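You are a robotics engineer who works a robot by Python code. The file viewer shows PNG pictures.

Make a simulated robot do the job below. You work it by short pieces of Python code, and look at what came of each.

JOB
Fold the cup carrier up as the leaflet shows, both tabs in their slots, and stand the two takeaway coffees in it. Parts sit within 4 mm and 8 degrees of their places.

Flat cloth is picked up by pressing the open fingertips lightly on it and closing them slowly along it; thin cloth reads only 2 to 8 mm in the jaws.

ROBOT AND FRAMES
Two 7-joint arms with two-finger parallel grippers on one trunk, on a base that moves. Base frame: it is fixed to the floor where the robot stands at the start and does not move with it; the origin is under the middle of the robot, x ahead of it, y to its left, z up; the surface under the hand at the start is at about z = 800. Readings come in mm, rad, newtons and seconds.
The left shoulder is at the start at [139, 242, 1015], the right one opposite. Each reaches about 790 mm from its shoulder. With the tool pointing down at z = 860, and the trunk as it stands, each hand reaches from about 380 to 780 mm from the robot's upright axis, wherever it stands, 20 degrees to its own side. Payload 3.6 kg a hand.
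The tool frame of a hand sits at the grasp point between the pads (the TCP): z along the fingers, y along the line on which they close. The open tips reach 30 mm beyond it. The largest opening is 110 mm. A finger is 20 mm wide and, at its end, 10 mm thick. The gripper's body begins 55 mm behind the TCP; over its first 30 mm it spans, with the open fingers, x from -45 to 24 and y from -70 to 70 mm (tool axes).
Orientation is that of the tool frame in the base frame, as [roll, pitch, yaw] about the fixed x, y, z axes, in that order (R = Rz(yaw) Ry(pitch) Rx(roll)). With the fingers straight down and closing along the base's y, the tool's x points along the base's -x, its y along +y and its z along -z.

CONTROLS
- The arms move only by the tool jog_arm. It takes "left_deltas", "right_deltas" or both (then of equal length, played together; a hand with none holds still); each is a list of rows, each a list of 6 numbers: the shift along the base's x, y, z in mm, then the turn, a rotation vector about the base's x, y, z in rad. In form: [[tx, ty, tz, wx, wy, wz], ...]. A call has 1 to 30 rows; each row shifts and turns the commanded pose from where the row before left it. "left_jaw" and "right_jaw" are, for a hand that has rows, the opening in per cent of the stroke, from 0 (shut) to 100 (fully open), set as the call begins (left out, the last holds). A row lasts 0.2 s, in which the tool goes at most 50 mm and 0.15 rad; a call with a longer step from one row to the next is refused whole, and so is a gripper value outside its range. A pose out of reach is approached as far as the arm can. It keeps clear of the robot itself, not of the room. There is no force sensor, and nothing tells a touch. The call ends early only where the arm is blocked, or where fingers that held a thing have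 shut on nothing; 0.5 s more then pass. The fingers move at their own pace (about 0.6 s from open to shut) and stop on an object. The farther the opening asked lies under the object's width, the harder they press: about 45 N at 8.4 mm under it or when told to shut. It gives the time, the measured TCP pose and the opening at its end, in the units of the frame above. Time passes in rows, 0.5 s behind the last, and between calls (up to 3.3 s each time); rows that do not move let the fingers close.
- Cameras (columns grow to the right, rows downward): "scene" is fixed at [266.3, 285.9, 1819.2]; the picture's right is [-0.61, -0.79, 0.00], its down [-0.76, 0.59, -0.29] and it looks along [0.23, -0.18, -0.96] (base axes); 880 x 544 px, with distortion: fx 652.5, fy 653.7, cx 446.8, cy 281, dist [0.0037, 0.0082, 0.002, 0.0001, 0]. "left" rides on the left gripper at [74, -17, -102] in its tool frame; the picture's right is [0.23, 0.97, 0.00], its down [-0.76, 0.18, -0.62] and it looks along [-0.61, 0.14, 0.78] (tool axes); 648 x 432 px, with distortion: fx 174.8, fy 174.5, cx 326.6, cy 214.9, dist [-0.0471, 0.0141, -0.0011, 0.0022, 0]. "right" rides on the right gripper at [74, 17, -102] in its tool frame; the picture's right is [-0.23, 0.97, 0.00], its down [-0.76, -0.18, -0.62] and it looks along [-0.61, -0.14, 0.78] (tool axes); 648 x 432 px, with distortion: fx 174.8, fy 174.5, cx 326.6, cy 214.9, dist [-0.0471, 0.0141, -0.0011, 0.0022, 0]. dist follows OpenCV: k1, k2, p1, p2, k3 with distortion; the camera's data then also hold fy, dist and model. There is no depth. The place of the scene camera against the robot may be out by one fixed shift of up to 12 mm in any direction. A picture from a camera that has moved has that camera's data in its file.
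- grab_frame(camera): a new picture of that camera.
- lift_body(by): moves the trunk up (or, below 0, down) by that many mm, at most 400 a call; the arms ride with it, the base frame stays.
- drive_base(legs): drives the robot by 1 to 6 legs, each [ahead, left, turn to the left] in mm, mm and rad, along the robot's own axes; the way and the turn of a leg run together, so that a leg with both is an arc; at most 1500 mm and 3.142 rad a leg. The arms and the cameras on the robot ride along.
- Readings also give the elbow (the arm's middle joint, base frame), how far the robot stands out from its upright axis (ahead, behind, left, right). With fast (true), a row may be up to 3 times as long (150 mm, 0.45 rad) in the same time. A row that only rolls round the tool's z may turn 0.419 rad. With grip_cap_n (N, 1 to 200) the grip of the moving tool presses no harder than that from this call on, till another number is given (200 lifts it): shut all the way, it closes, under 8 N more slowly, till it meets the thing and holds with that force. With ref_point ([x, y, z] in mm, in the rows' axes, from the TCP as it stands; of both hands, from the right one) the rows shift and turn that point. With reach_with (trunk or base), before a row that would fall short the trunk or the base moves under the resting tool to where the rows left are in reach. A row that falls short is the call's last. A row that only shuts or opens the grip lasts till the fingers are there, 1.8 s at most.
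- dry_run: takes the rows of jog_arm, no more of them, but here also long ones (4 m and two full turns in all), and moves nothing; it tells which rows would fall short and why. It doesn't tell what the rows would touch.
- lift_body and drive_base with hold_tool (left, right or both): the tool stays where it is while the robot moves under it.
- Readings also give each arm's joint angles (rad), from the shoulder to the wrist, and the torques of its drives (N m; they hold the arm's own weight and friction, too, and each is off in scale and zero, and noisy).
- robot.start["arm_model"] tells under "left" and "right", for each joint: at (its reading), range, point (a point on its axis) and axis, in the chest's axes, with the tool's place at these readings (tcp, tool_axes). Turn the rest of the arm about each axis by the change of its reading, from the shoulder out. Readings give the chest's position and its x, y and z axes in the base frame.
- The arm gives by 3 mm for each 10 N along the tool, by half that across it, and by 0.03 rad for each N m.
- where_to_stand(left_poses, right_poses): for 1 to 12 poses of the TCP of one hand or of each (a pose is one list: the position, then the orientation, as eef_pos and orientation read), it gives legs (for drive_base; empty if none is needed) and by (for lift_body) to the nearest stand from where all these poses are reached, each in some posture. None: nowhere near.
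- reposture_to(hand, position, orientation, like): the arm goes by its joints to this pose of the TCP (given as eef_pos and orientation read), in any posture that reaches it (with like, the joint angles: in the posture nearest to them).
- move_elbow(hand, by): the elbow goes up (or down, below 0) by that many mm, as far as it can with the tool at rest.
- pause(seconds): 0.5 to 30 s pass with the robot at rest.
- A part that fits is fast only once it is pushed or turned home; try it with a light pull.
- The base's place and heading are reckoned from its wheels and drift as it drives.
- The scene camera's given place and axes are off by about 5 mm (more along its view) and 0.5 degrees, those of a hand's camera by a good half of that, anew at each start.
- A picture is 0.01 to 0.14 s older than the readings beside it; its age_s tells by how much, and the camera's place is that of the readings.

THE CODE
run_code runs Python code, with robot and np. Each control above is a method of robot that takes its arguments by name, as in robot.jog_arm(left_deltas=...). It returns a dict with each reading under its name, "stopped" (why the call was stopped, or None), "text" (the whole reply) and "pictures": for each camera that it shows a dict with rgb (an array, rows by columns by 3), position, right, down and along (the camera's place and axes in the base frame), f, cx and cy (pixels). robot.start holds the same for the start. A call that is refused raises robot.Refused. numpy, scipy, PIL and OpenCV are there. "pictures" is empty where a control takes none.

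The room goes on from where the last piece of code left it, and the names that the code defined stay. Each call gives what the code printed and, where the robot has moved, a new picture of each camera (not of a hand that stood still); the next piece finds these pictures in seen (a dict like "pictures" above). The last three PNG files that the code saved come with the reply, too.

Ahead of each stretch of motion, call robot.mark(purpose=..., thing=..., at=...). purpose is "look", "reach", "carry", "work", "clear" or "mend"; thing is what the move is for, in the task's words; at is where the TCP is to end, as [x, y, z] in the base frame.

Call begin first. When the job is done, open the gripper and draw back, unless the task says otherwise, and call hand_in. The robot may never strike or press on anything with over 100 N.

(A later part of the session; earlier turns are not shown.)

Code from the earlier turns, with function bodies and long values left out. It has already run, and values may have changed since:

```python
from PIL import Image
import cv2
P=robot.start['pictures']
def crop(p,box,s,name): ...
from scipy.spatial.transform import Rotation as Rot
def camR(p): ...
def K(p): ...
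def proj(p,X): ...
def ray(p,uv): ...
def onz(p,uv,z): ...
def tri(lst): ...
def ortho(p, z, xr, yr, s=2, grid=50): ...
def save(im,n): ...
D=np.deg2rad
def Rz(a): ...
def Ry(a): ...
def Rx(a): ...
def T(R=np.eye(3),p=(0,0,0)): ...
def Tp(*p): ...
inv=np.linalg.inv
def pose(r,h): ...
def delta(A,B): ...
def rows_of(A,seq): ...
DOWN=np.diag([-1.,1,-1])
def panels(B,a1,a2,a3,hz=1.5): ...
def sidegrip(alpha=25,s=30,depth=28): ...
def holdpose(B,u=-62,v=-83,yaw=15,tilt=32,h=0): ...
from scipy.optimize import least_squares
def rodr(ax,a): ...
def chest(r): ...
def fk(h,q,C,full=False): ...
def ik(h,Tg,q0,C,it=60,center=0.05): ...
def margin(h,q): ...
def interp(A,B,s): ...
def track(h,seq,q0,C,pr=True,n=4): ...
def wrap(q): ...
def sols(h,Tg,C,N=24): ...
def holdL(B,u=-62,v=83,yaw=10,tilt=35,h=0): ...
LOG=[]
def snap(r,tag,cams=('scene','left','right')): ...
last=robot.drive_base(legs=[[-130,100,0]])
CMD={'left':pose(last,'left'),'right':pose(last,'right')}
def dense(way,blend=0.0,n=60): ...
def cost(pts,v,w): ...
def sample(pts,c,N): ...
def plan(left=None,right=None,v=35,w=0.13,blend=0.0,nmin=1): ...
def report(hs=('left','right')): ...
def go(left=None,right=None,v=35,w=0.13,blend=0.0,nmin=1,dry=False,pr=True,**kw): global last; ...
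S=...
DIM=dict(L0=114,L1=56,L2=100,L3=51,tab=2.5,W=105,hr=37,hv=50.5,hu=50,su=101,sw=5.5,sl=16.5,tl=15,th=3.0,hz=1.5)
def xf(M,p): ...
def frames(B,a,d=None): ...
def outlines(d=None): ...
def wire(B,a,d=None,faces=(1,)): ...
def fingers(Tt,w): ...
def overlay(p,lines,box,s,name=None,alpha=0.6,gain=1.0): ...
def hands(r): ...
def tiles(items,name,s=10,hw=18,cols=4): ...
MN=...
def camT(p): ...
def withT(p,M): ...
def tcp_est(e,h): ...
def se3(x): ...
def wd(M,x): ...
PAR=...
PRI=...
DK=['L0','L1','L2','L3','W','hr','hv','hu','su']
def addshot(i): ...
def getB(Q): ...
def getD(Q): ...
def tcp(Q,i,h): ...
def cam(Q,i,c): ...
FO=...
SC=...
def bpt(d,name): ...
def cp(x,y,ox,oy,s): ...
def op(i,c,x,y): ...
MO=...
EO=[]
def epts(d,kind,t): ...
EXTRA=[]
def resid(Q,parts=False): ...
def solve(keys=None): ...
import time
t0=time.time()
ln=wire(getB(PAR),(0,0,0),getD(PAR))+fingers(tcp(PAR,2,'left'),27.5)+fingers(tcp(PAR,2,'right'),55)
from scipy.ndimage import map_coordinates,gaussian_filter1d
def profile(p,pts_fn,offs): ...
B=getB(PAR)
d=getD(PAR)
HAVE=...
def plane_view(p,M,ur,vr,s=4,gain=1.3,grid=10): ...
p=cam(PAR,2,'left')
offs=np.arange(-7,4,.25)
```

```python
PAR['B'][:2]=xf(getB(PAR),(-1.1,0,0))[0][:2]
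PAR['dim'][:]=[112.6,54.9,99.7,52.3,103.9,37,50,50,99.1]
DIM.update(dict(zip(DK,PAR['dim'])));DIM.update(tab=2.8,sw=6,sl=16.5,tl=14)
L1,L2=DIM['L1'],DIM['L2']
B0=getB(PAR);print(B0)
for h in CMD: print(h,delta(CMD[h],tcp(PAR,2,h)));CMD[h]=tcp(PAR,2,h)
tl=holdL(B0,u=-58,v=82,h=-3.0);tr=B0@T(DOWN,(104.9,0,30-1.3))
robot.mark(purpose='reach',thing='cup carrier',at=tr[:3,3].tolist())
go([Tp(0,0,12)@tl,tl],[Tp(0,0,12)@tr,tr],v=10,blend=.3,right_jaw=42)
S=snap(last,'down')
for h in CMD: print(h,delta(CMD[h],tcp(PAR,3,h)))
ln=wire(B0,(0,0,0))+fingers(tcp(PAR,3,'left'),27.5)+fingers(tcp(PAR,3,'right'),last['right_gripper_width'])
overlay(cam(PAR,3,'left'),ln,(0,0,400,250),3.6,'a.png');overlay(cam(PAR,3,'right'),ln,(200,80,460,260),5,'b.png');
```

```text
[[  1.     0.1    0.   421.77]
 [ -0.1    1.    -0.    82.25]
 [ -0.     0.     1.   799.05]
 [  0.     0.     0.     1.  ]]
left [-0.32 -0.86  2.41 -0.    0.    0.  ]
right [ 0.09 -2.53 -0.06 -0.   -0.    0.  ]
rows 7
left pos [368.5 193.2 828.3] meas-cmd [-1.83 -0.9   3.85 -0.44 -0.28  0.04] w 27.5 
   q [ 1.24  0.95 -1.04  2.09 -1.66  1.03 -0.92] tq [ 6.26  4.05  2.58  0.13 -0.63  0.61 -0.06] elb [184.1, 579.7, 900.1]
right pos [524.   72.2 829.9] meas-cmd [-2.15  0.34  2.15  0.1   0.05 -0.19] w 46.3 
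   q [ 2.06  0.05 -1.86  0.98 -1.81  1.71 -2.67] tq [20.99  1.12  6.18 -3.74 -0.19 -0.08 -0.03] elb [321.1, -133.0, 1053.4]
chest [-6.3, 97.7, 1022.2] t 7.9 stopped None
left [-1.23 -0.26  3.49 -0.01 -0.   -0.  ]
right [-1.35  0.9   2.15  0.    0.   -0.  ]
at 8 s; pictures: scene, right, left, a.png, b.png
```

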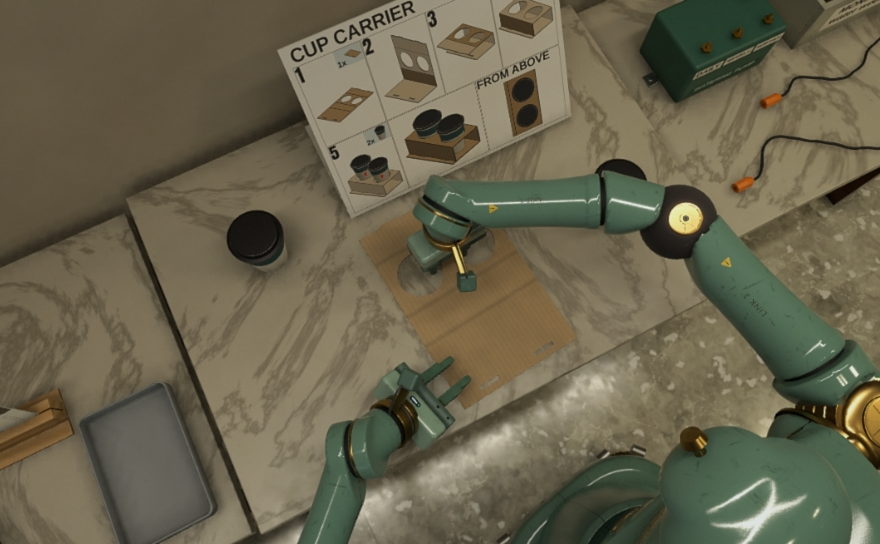

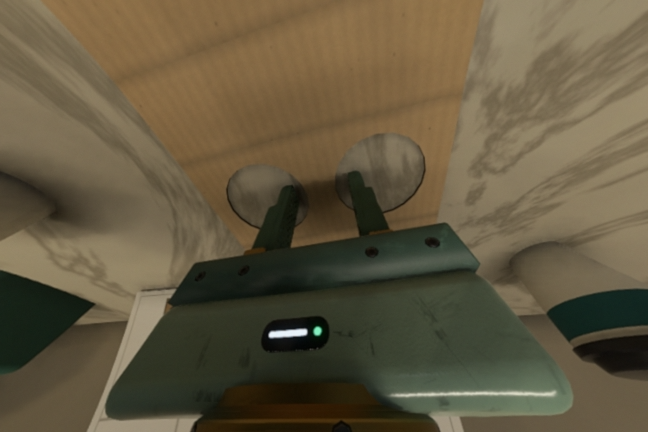

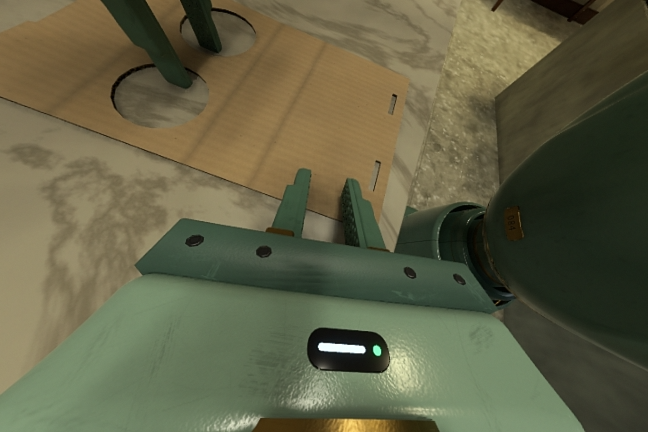

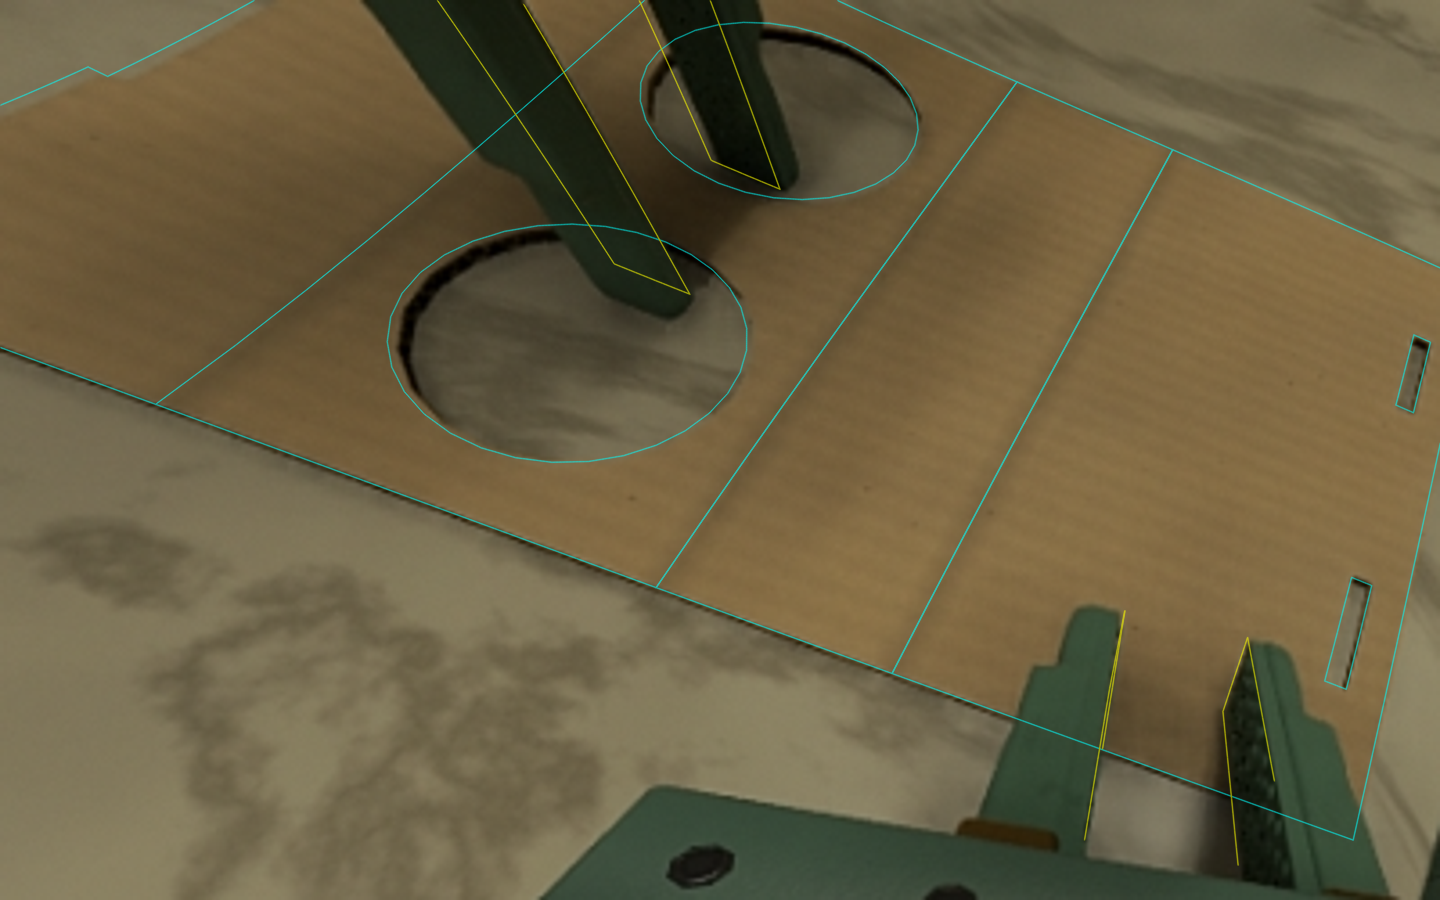

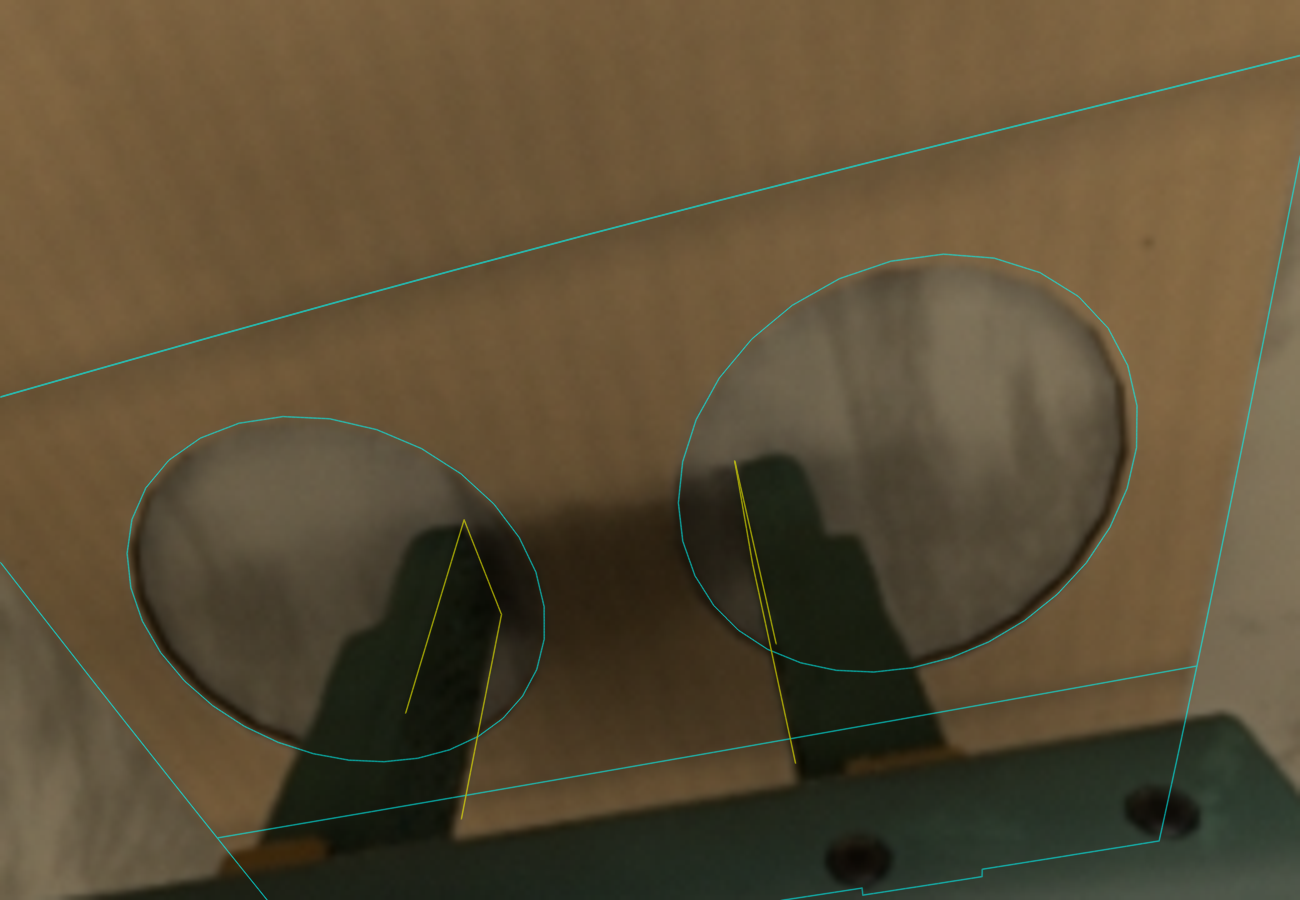

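```python
def lin(p):
    if 'lin' not in p: p['lin']=(p['rgb']/255.)**1.6*255
    return p['lin']
def findedge(p,X,Xout,rng=3.0,minc=8):
    # X on edge, Xout slightly outside the cardboard; returns uv, normal, ok
    uv=proj(p,X);n=proj(p,Xout)-uv
    tg=np.gradient(uv,axis=0);tg/=np.linalg.norm(tg,axis=1,keepdims=True)+1e-9
    nn=np.c_[-tg[:,1],tg[:,0]];n=nn*np.sign((nn*n).sum(1))[:,None]
    o=np.arange(-rng-3,rng+3.01,.25);im=lin(p);H,Wd=im.shape[:2]
    U=uv[:,None]+n[:,None]*o[None,:,None]
    pr=np.stack([map_coordinates(im[:,:,c],[U[...,1],U[...,0]],order=1,mode='nearest') for c in range(3)],-1)
    pr=gaussian_filter1d(pr,.8,axis=0)
    g=np.linalg.norm(gaussian_filter1d(pr,2.5,axis=1,order=1),axis=2)*4
    out=uv.copy();ok=np.zeros(len(uv),bool)
    for i in range(len(uv)):
        if not(6<uv[i,0]<Wd-6 and 6<uv[i,1]<H-6): continue
        gi=g[i];pk=[j for j in range(12,len(o)-12) if gi[j]>=gi[j-1] and gi[j]>gi[j+1] and gi[j]>.55*gi[12:-12].max()]
        if not pk: continue
        j=pk[0];a=pr[i,j-10];b=pr[i,j+6];b2=pr[i,min(j+11,len(o)-1)]
        if a[0]<1.25*a[1] or a[0]<1.7*a[2] or np.linalg.norm(a-b)<minc or b2[1]>1.05*b2[0]: continue
        dj=.5*(gi[j-1]-gi[j+1])/(gi[j-1]-2*gi[j]+gi[j+1]);out[i]=uv[i]+n[i]*(o[j]+.25*dj);ok[i]=True
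    return out,n,ok
def collect(shots,rng):
    EO.clear();B=getB(PAR);d=getD(PAR)
    for i,c in shots:
        lin(LOG[i]['pics'][c]);p=cam(PAR,i,c)
        for k in ('L','R','HL','HR','N','F'):
            t={'L':np.arange(-108,203,4.),'R':np.arange(-108,203,4.),'HL':np.arange(0,232,3.),'HR':np.arange(0,232,3.),'N':np.arange(-99,99,4.),'F':np.arange(-99,99,3.)}[k]
            d2={**d,'W':d['W']+1,'hr':d['hr']-1,'L0':d['L0']+1,'L3':d['L3']+1}
            uv,n,ok=findedge(p,xf(B,epts(d,k,t)),xf(B,epts(d2,k,t)),rng)
            if k=='F': ok&=np.abs(np.abs(t)-50)>19
            if ok.sum()>5: EO.append((i,c,k,t[ok],uv[ok],n[ok],.7))
addshot(3);MO=[m for m in MO if m[2][0]!='H']
EXTRA[:]=[lambda Q,cm:np.array([(Q['dim'][1]-54.9)/.1,(Q['dim'][2]-99.7)/.1,(Q['dim'][7]-49.9)/.1])]
shots=[(0,'left'),(0,'right'),(1,'right'),(1,'scene'),(2,'left'),(2,'right'),(3,'left'),(3,'right')]
import io,contextlib
collect(shots,3.5)
with contextlib.redirect_stdout(io.StringIO()): solve()
collect(shots,1.5);solve()
B=getB(PAR)
for h in CMD:
    M=inv(B)@tcp(PAR,3,h);print(h,M,xf(M,[(-10,0,30),(10,0,30)]))
def JT(h,r):
    E,pts,axs=fk(h,r[h+'_joint angles'],chest(r),True);tip=xf(E,(0,0,30))[0];return np.cross(axs,tip-pts)/1000
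for h in CMD:
    dt=np.array(LOG[3]['r'][h+'_joint torques'])-LOG[2]['r'][h+'_joint torques'];print(h,dt,JT(h,last)[:,2],-np.linalg.lstsq(JT(h,last),dt,rcond=None)[0])
```

```text
B [422.36  81.52 798.9   -5.8 ] +- [0.57 0.43 0.64 0.08]
dim [113.97  54.9   99.7   52.82 104.61  37.19  49.93  49.9   99.56] +- [0.47 0.1  0.1  0.29 0.21 0.08 0.11 0.1  0.61]
m_left [-5.34  1.12  4.82  0.04 -0.32 -0.09] +- [0.22 0.18 0.52 0.07 0.07 0.06]
m_right [-0.37  3.75 -0.28 -0.32 -0.17 -0.06] +- [0.23 0.26 0.52 0.07 0.07 0.08]
m_scene [ -3.85  -1.9  -18.68  -0.39   0.19  -0.02] +- [3.3  3.51 2.43 0.2  0.19 0.09]
drift [ 1.56  2.46 -0.19] +- [0.84 1.15 0.1 ]
screw [ 22.61 -62.96  25.07  45.64] +- [0.43 0.57 0.22 0.39]
tip [ 9.42 30.05] +- [0.1  0.44]
n0left [ 0.15 -0.64 -0.48 -0.02  0.04  0.02] +- [0.68 0.8  0.59 0.08 0.08 0.08]
n0right [-0.09  0.79 -0.9  -0.01 -0.01 -0.06] +- [0.68 0.83 0.68 0.08 0.08 0.08]
n1left [ 0.  0.  0. -0.  0.  0.] +- [0.8  0.8  0.7  0.09 0.09 0.09]
n1right [-0.22 -0.09 -0.65  0.    0.07 -0.01] +- [0.58 0.55 0.54 0.08 0.08 0.07]
n2left [ 1.4  -0.23  0.08  0.1  -0.01  0.01] +- [0.51 0.46 0.41 0.07 0.06 0.06]
n2right [-0.78  0.01  0.58  0.04 -0.03  0.05] +- [0.5  0.43 0.41 0.08 0.07 0.07]
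n3left [ 0.47  0.32  0.76 -0.01 -0.01  0.  ] +- [0.5  0.47 0.44 0.07 0.06 0.06]
n3right [-0.57 -0.08  0.6  -0.06 -0.01  0.02] +- [0.5  0.43 0.44 0.08 0.07 0.06]
{'f': 1.36, 's': 0.22, 'm': 0.69, 'e': 0.61, 'p': 0.62, 'x0': 0.0}
left [[  0.1   -0.98   0.15 -63.9 ]
 [ -0.56  -0.18  -0.81 106.73]
 [  0.82  -0.    -0.57  29.8 ]
 [  0.     0.     0.     1.  ]] [[-60.46  87.97   4.57]
 [-58.54  76.82  21.06]]
right [[ -1.     0.    -0.   102.25]
 [  0.     1.    -0.     1.49]
 [  0.    -0.    -1.    31.59]
 [  0.     0.     0.     1.  ]] [[112.2    1.47   1.58]
 [ 92.2    1.51   1.61]]
left [-4.8   1.39 -3.91 -1.4  -0.92  1.11 -0.06] [ 0.36 -0.1   0.37  0.14  0.08 -0.1  -0.  ] [ 0.78 -0.72 11.45]
right [-1.32 -0.18 -0.99  1.2  -0.09 -0.17  0.06] [ 0.51  0.03  0.24 -0.08 -0.   -0.    0.  ] [1.26 0.31 2.56]
at 8 s; pictures: none, as the robot has not moved
```

```python
DIM.update(dict(zip(DK,PAR['dim'])));B0=getB(PAR)
tr=Tp(*(B0[:3,:3]@[2.4,-1.4,-0.8]))@CMD['right']
robot.mark(purpose='reach',thing='cup carrier',at=tr[:3,3].tolist())
dl=delta(CMD['right'],tr).tolist()
last=robot.jog_arm(right_deltas=[dl,[0]*6,[0]*6,[0]*6],right_jaw=0,grip_cap_n=15);CMD['right']=tr
report()
S=snap(last,'pinched')
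ln=wire(B0,(0,0,0))+fingers(tcp(PAR,4,'left'),27.5)+fingers(tcp(PAR,4,'right'),last['right_gripper_width'])
overlay(cam(PAR,4,'left'),ln,(80,0,300,150),6,'a.png',alpha=.3,gain=1.4)
print(inv(B0)@tcp(PAR,4,'right'))
```

```text
left pos [368.9 193.4 828.3] meas-cmd [-1.43 -0.7   3.85 -0.44 -0.28  0.04] w 27.5 
   q [ 1.24  0.95 -1.04  2.09 -1.66  1.03 -0.92] tq [ 6.75  4.06  2.33  0.66 -0.65  0.59  0.01] elb [184.1, 579.7, 900.1]
right pos [526.2  71.  829.1] meas-cmd [-2.2   0.78  2.15  0.03 -0.    0.09] w 28.4 
   q [ 2.06  0.05 -1.86  0.98 -1.81  1.71 -2.68] tq [18.12  0.96  5.45 -3.52 -0.17 -0.32  0.09] elb [322.9, -133.8, 1056.2]
chest [-6.4, 97.7, 1022.1] t 9.2 stopped None
[[ -1.    -0.    -0.   104.77]
 [ -0.     1.     0.     0.28]
 [  0.     0.    -1.    30.58]
 [  0.     0.     0.     1.  ]]
at 9 s; pictures: scene, right, a.png
```

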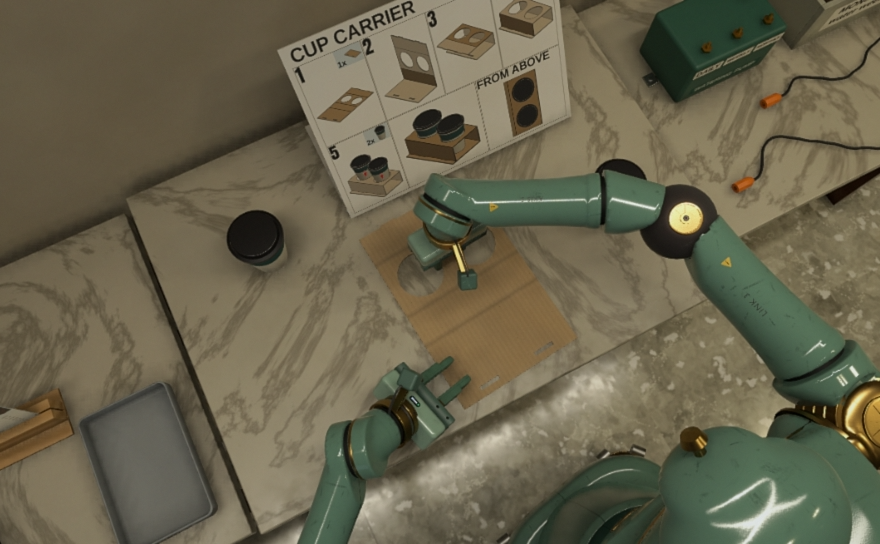

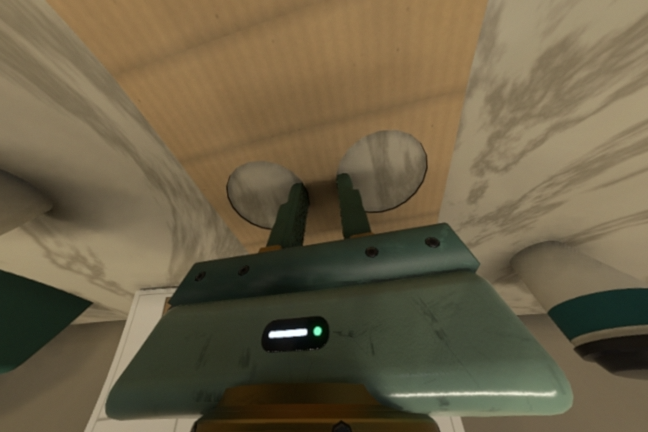

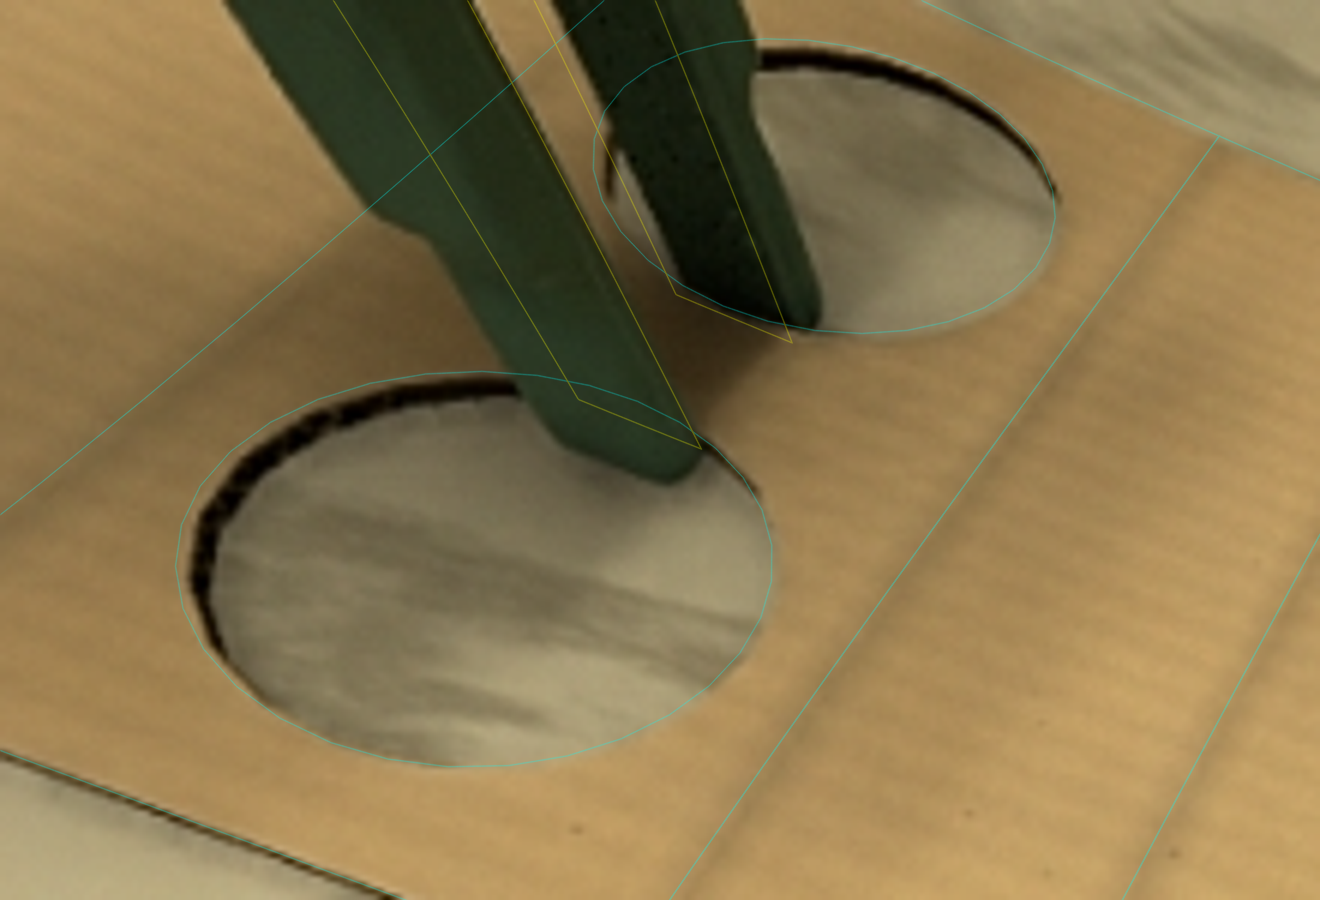

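```python
Bt=Tp(0,0,0.9)@B0
CMD['right']=T(CMD['right'][:3,:3],xf(Bt,(104.7,0.1,28.0))[0])
act=Tp(0,0,2.0)@CMD['right']
PIN=inv(frames(Bt,(0,0,0))[2])@act
arc=lambda a:frames(Bt,(a*0.93,a*0.07,0))[2]@PIN
go(right=[arc(a) for a in np.linspace(0,80,17)],dry=True)
robot.mark(purpose='work',thing='cup carrier',at=arc(80)[:3,3].tolist())
go(right=[arc(a) for a in np.linspace(0,35,8)],v=12,w=0.08)
S=snap(last,'lift35')
ln=wire(B0,(35*.93,35*.07,0))+fingers(tcp(PAR,-1,'right'),last['right_gripper_width'])
overlay(cam(PAR,-1,'left'),ln,(0,0,450,250),3,'a.png',alpha=.4,gain=1.2)
overlay(cam(PAR,-1,'right'),ln,(80,0,560,260),3,'b.png',alpha=.4,gain=1.2);
```

```text
13 every row is in reach
rows 10
left pos [370.3 194.1 828.2] meas-cmd [-0.03 -0.    3.75 -0.44 -0.28  0.04] w 27.5 
   q [ 1.24  0.95 -1.03  2.09 -1.66  1.03 -0.92] tq [ 6.34  4.05  2.31  0.58 -0.67  0.55 -0.01] elb [184.1, 579.7, 900.1]
right pos [492.6  74.4 882.4] meas-cmd [-0.13 -0.08 -0.35  0.25 -0.32 -0.08] w 27.1 
   q [ 2.28  0.21 -1.93  1.72 -2.33  1.51 -1.89] tq [19.6   1.03  8.83 -4.2  -0.46 -0.11 -0.01] elb [304.4, -184.3, 1115.2]
chest [-5.5, 98.8, 1020.8] t 11.8 stopped None
at 12 s; pictures: scene, right, a.png, b.png
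```

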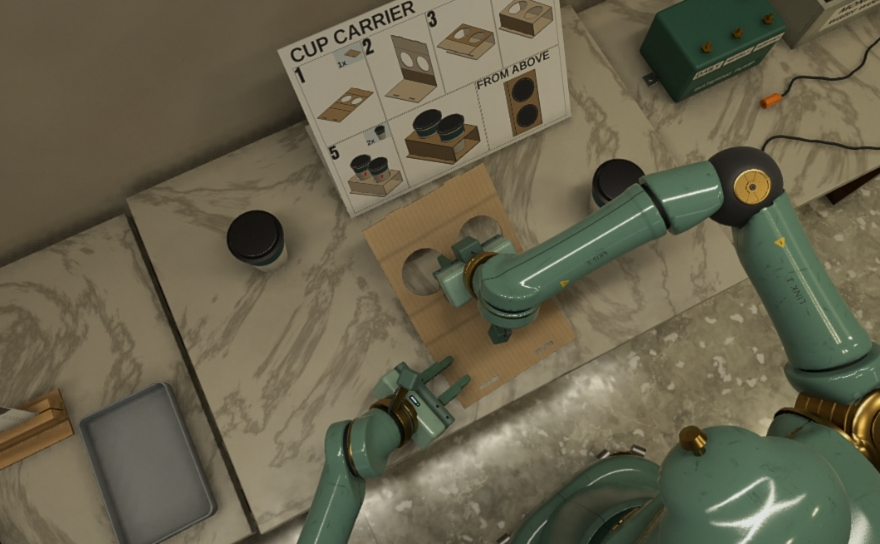

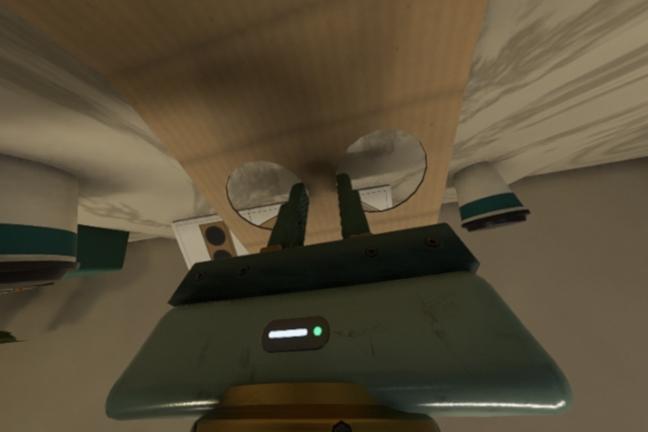

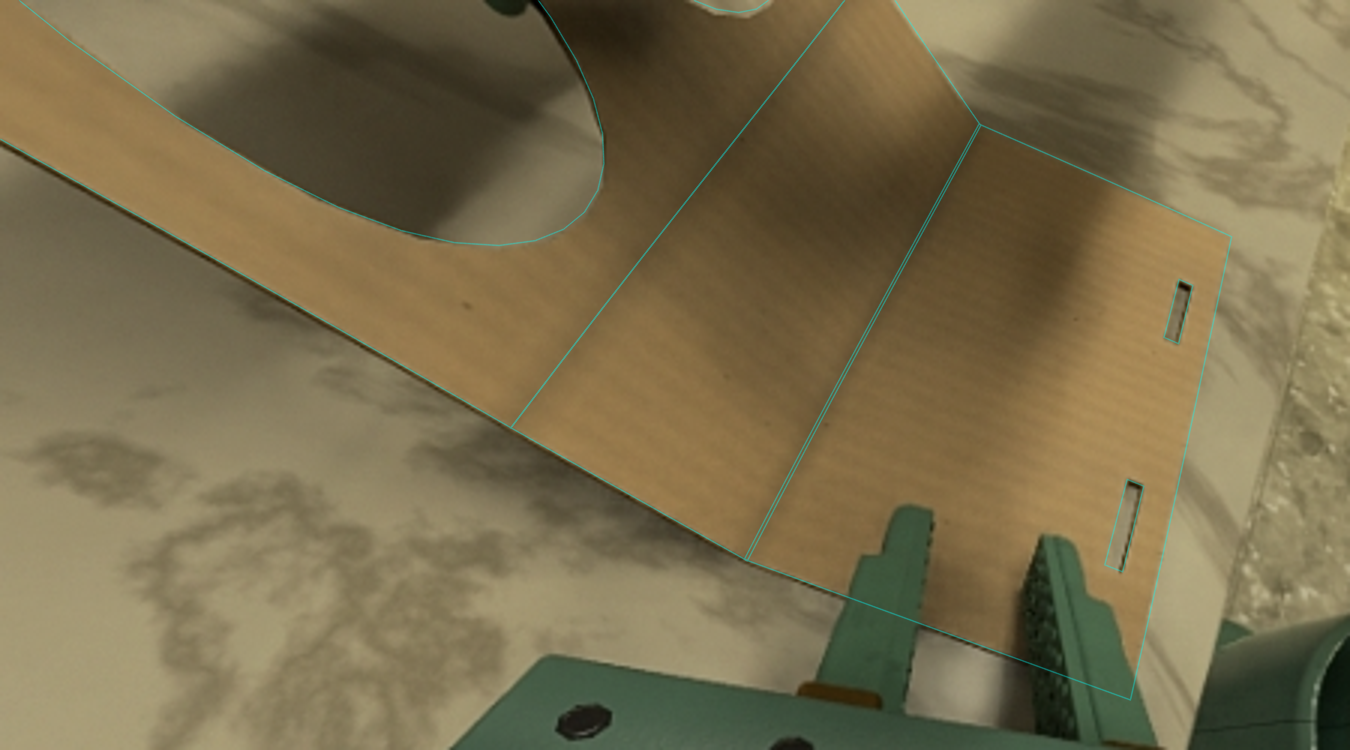

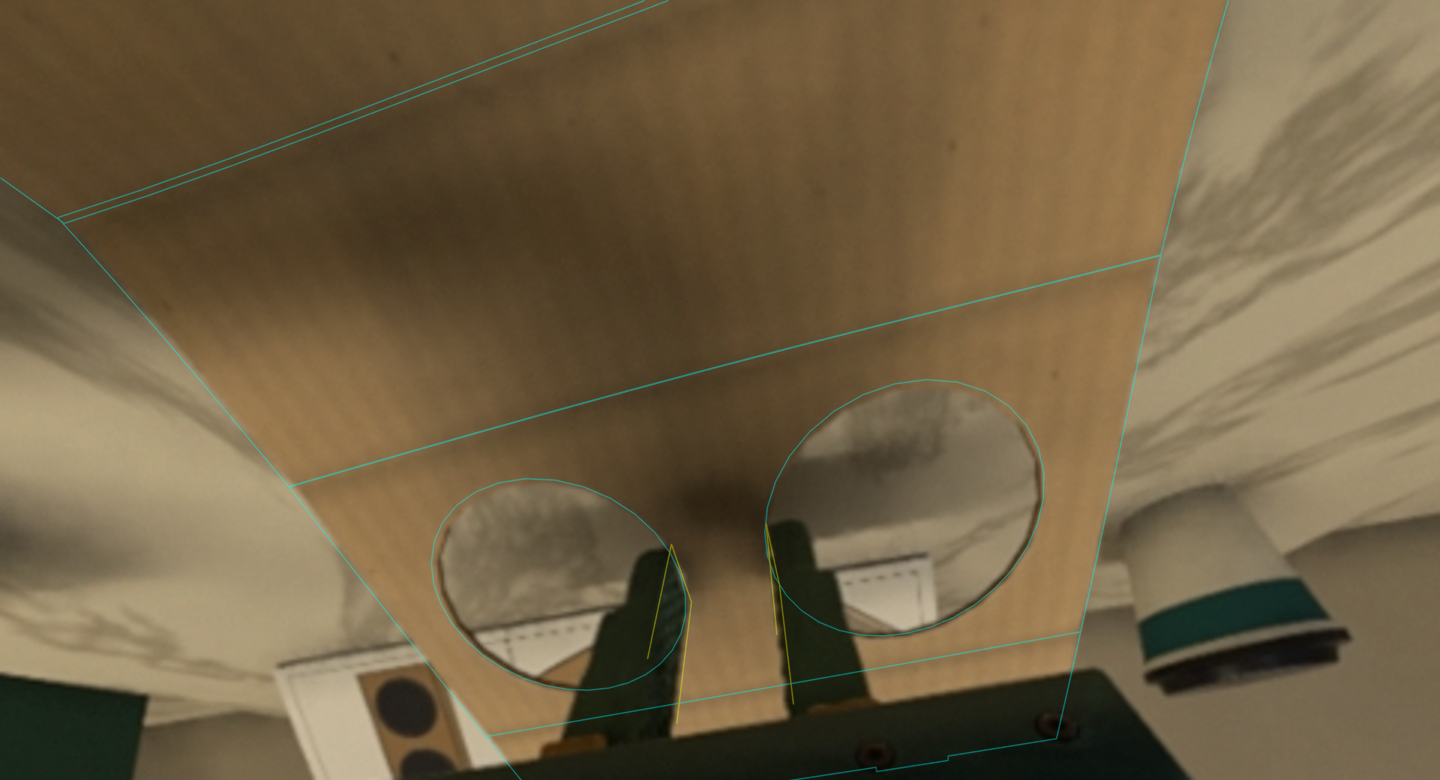

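```python
arc2=lambda a:frames(Bt,(a-2.45,2.45,0))[2]@PIN
go(right=[arc2(a) for a in np.linspace(40,80,9)],v=15,w=0.10)
S=snap(last,'lift80')
ln=wire(B0,(77.5,2.5,0))+fingers(tcp(PAR,-1,'right'),last['right_gripper_width'])
overlay(cam(PAR,-1,'left'),ln,(0,0,450,250),3,'a.png',alpha=.4,gain=1.2)
overlay(cam(PAR,-1,'right'),ln,(80,0,560,260),3,'b.png',alpha=.4,gain=1.2);overlay(cam(PAR,-1,'scene'),ln,(340,180,620,440),4,'c.png',alpha=.4);
```

```text
rows 10
left pos [370.1 194.3 828.2] meas-cmd [-0.23  0.2   3.75 -0.45 -0.22 -0.05] w 27.5 
   q [ 1.25  0.95 -1.03  2.09 -1.66  1.03 -0.92] tq [ 6.55  4.35  2.29  0.6  -0.61  0.53 -0.04] elb [183.7, 578.1, 901.7]
right pos [415.4  82.2 908.6] meas-cmd [ 0.58 -0.19 -0.31  0.36  0.09  0.2 ] w 27.1 
   q [ 2.69 -0.33 -2.37  2.16 -2.86  1.86 -0.96] tq [12.45  4.05  2.87 -3.89 -0.04  0.63 -0.09] elb [232.2, -27.9, 1201.8]
chest [-7.0, 98.7, 1019.4] t 14.2 stopped None
at 14 s; pictures: scene, right, a.png, b.png, c.png
```

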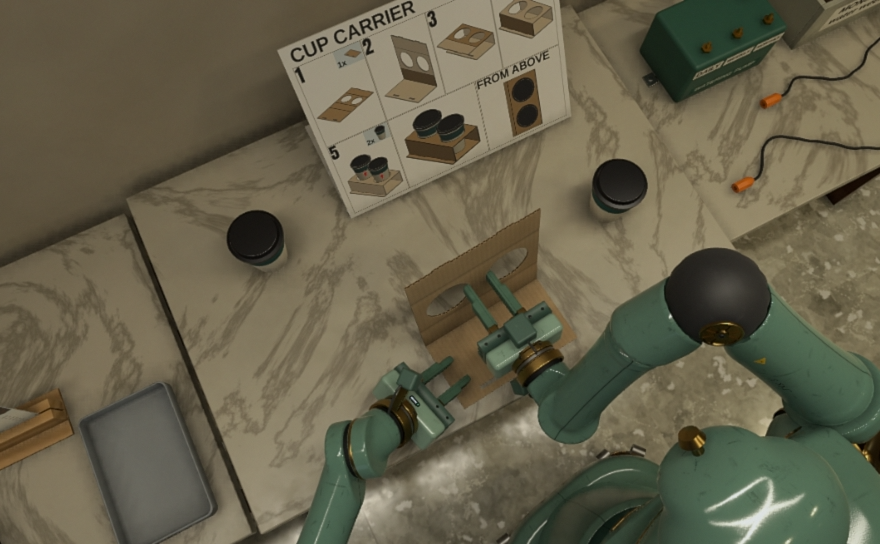

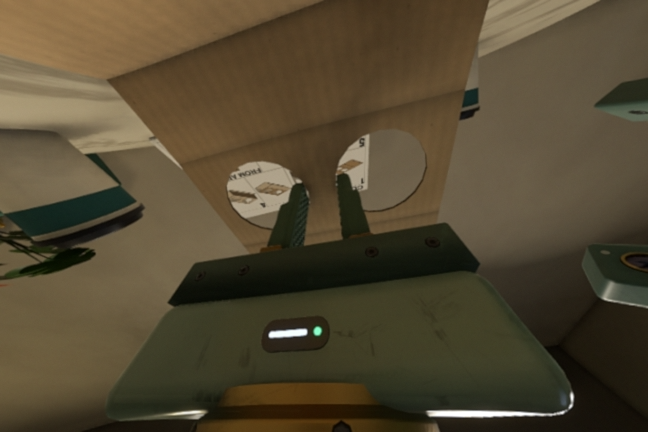

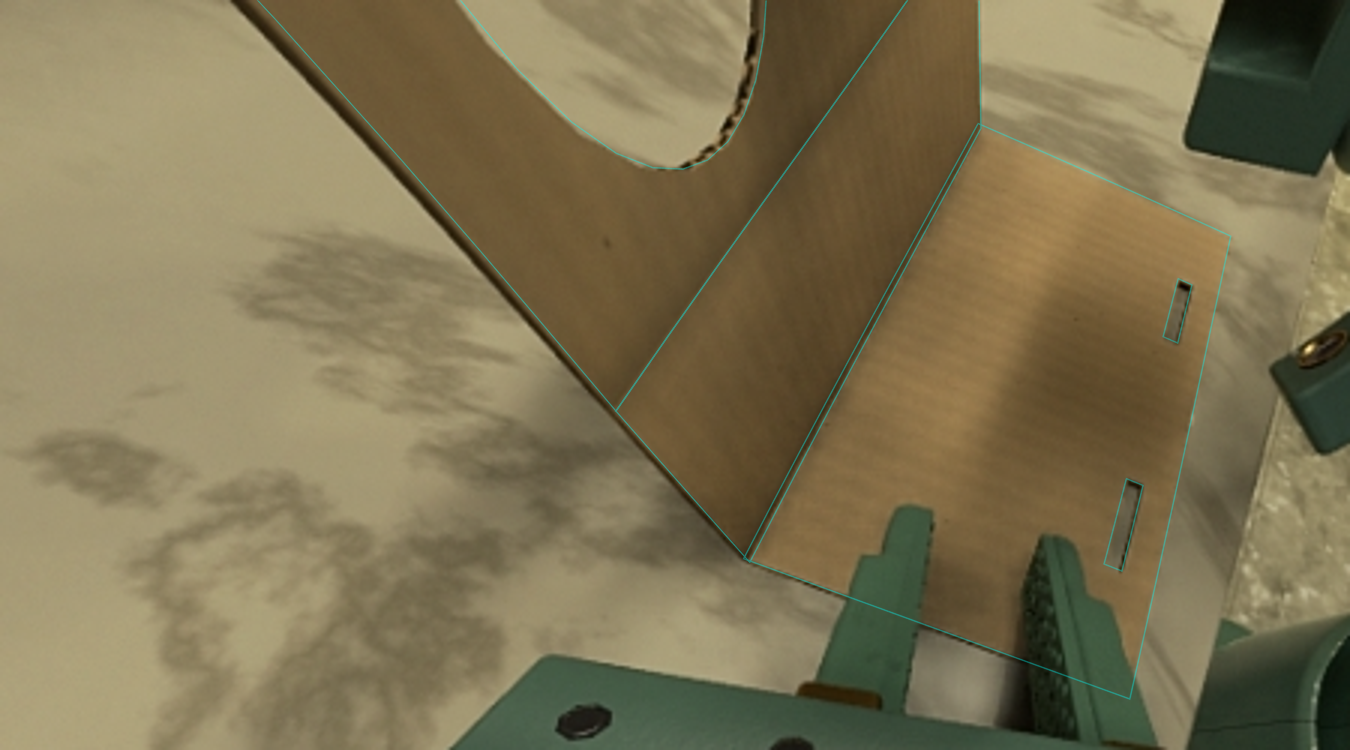

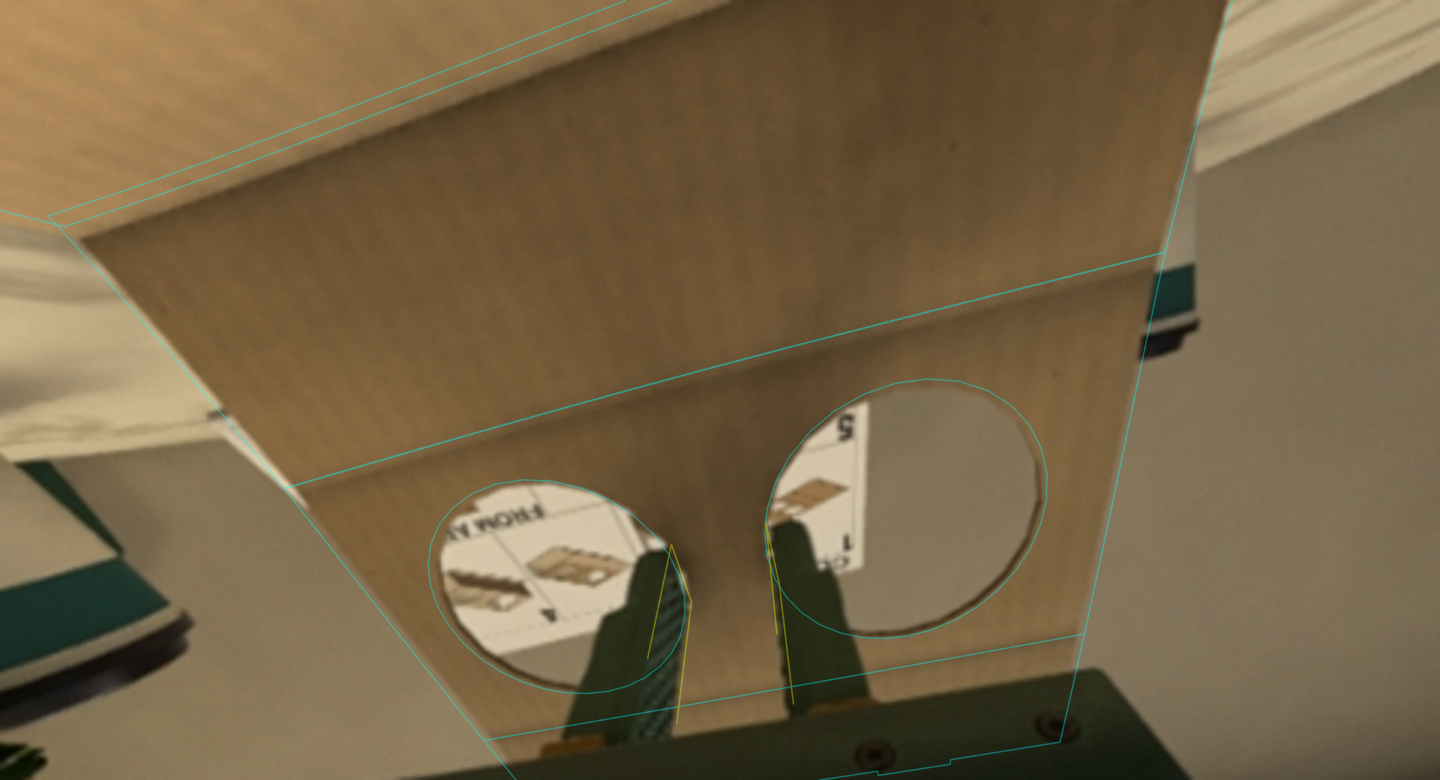

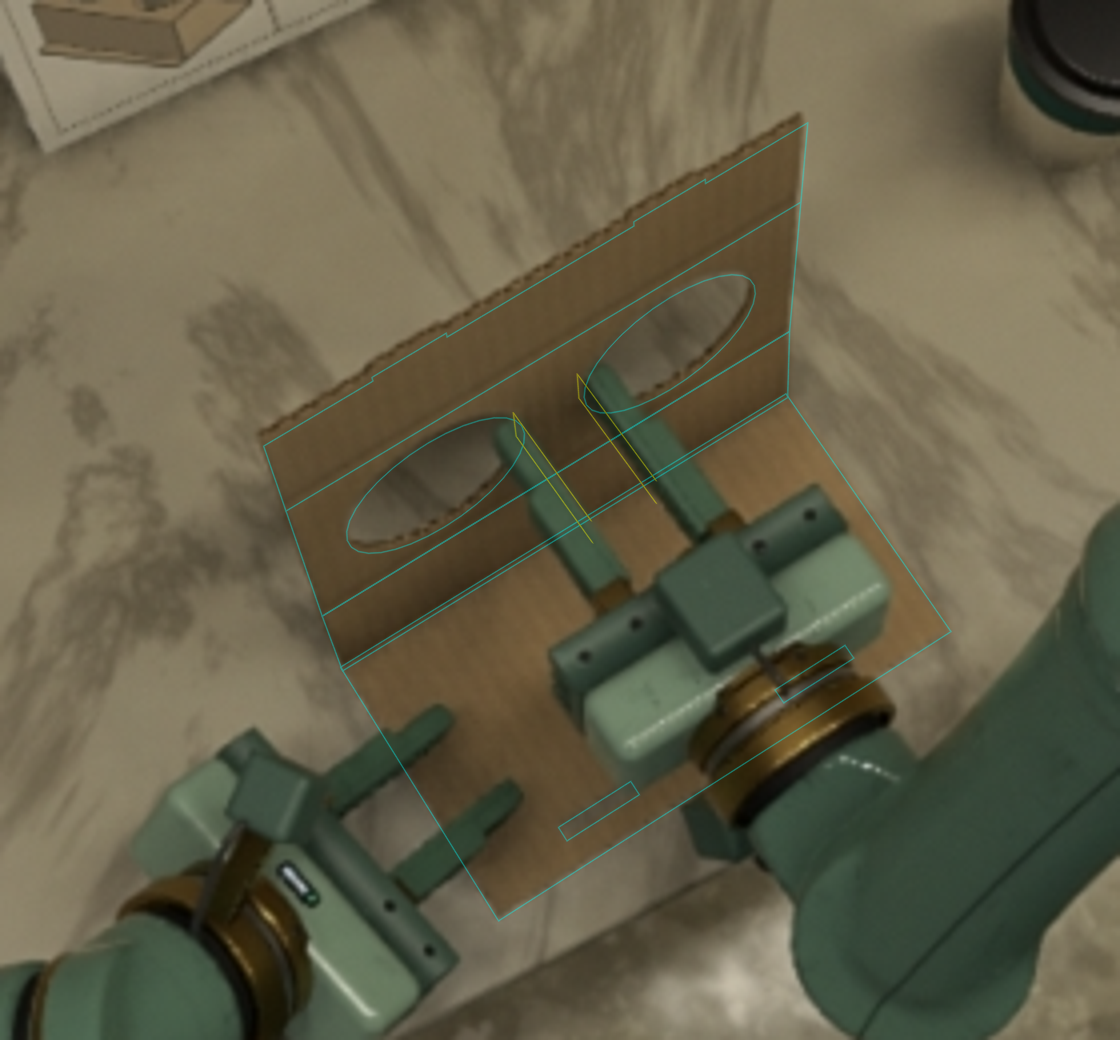

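```python
DIM['hz']=2.5
G=sidegrip(22,30,28)
Fw=frames(B0,(77,2.5,0))[3]
g=Fw@G
def roll_about_v(M,ang): return T(rodr(B0[:3,1],-D(ang))@M[:3,:3],M[:3,3])
def at(M,p): return T(M[:3,:3],xf(B0,p)[0])
pre=Fw@Tp(0,58,0)@G
print(inv(B0)@pre)
way=[at(CMD['left'],(-60,135,75)),at(roll_about_v(g,130),(-30,165,140)),at(roll_about_v(g,60),(5,170,172)),pre]
fold=[(85,4,0),(90,12,0),(90,30,0),(90,50,0),(90,62,10),(90,70,30),(90,75,60),(90,80,90),(90,90,90)]
go(way+[g]+[frames(B0,a)[3]@G for a in fold],dry=True)
C=chest(last)
for cen in (0,0.05):
    q=np.array(last['left_joint angles']);A=fk('left',q,C)
    for Bq in way+[g]+[frames(B0,a)[3]@G for a in fold]:
        for s in np.linspace(0,1,9)[1:]: q,e,pts=ik('left',interp(A,Bq,s),q,C,it=8,center=cen)
        A=Bq;print(q,pts[3].round(),pts[5].round(),'cam z',(Bq@MN['left'])[2,3].round())
    print()
```

```text
[[ -0.17   0.98   0.07  33.94]
 [ -0.37   0.    -0.93 162.82]
 [ -0.91  -0.18   0.37 172.47]
 [  0.     0.     0.     1.  ]]
57 every row is in reach
[ 1.34  1.01 -0.97  2.08 -1.57  1.15 -0.96] [178. 591. 925.] [365. 377. 983.] cam z 993.0
[ 1.47  0.79 -1.01  1.47 -1.1   1.8  -0.83] [233. 545. 927.] [489. 418. 974.] cam z 977.0
[ 1.47  0.72 -1.09  1.27 -0.69  1.8   0.15] [247. 525. 917.] [516. 420. 925.] cam z 889.0
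[ 1.46  0.84 -1.23  1.47 -0.19  1.26  1.15] [223. 553. 921.] [478. 417. 901.] cam z 869.0
[ 1.45  0.75 -1.24  1.53 -0.14  1.08  1.17] [239. 531. 912.] [472. 359. 901.] cam z 869.0
[ 1.41  0.78 -1.2   1.61 -0.18  1.11  1.02] [229. 540. 907.] [456. 361. 903.] cam z 868.0
[ 1.36  0.81 -1.15  1.68 -0.26  1.17  0.82] [219. 547. 901.] [441. 362. 903.] cam z 864.0
[ 1.3   0.83 -1.11  1.74 -0.4   1.27  0.54] [208. 553. 893.] [427. 363. 897.] cam z 858.0
[ 1.24  0.85 -1.08  1.78 -0.56  1.36  0.22] [198. 557. 884.] [415. 365. 887.] cam z 851.0
[ 1.23  0.85 -1.06  1.79 -0.74  1.44 -0.1 ] [196. 557. 882.] [413. 365. 887.] cam z 860.0
[ 1.23  0.86 -1.03  1.83 -0.94  1.46 -0.46] [195. 560. 885.] [409. 365. 900.] cam z 889.0
[ 1.22  0.9  -0.99  1.92 -1.13  1.35 -0.84] [187. 569. 890.] [392. 367. 919.] cam z 933.0
[ 1.15  0.96 -0.93  2.05 -1.29  1.13 -1.18] [168. 582. 889.] [362. 370. 925.] cam z 957.0
[ 1.09  0.97 -0.92  2.07 -1.33  1.05 -1.32] [158. 585. 882.] [351. 371. 909.] cam z 944.0

[ 1.34  1.01 -0.98  2.08 -1.56  1.14 -0.96] [178. 591. 926.] [365. 377. 983.] cam z 993.0
[ 1.48  0.8  -1.02  1.47 -1.09  1.8  -0.83] [233. 545. 928.] [489. 418. 974.] cam z 977.0
[ 1.48  0.72 -1.12  1.27 -0.67  1.8   0.14] [247. 526. 920.] [516. 420. 925.] cam z 889.0
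[ 1.47  0.84 -1.26  1.47 -0.17  1.26  1.14] [224. 554. 924.] [478. 417. 901.] cam z 869.0
[ 1.46  0.75 -1.25  1.53 -0.13  1.09  1.16] [240. 532. 914.] [472. 359. 901.] cam z 869.0
[ 1.42  0.78 -1.2   1.61 -0.18  1.11  1.02] [229. 540. 908.] [456. 361. 903.] cam z 868.0
[ 1.36  0.81 -1.15  1.68 -0.26  1.17  0.82] [219. 548. 901.] [441. 362. 903.] cam z 864.0
[ 1.3   0.83 -1.11  1.74 -0.4   1.27  0.54] [208. 553. 893.] [427. 363. 897.] cam z 858.0
[ 1.24  0.85 -1.08  1.78 -0.56  1.36  0.22] [198. 557. 884.] [415. 365. 887.] cam z 851.0
[ 1.22  0.85 -1.05  1.79 -0.74  1.44 -0.1 ] [196. 557. 881.] [413. 365. 887.] cam z 860.0
[ 1.23  0.86 -1.03  1.83 -0.94  1.46 -0.46] [195. 560. 884.] [409. 365. 900.] cam z 889.0
[ 1.22  0.9  -0.99  1.92 -1.13  1.35 -0.84] [187. 569. 890.] [392. 367. 919.] cam z 933.0
[ 1.15  0.96 -0.93  2.05 -1.29  1.13 -1.18] [168. 582. 889.] [362. 370. 925.] cam z 957.0
[ 1.09  0.98 -0.93  2.07 -1.32  1.04 -1.32] [158. 585. 883.] [351. 371. 909.] cam z 944.0
at 14 s; pictures: scene
```

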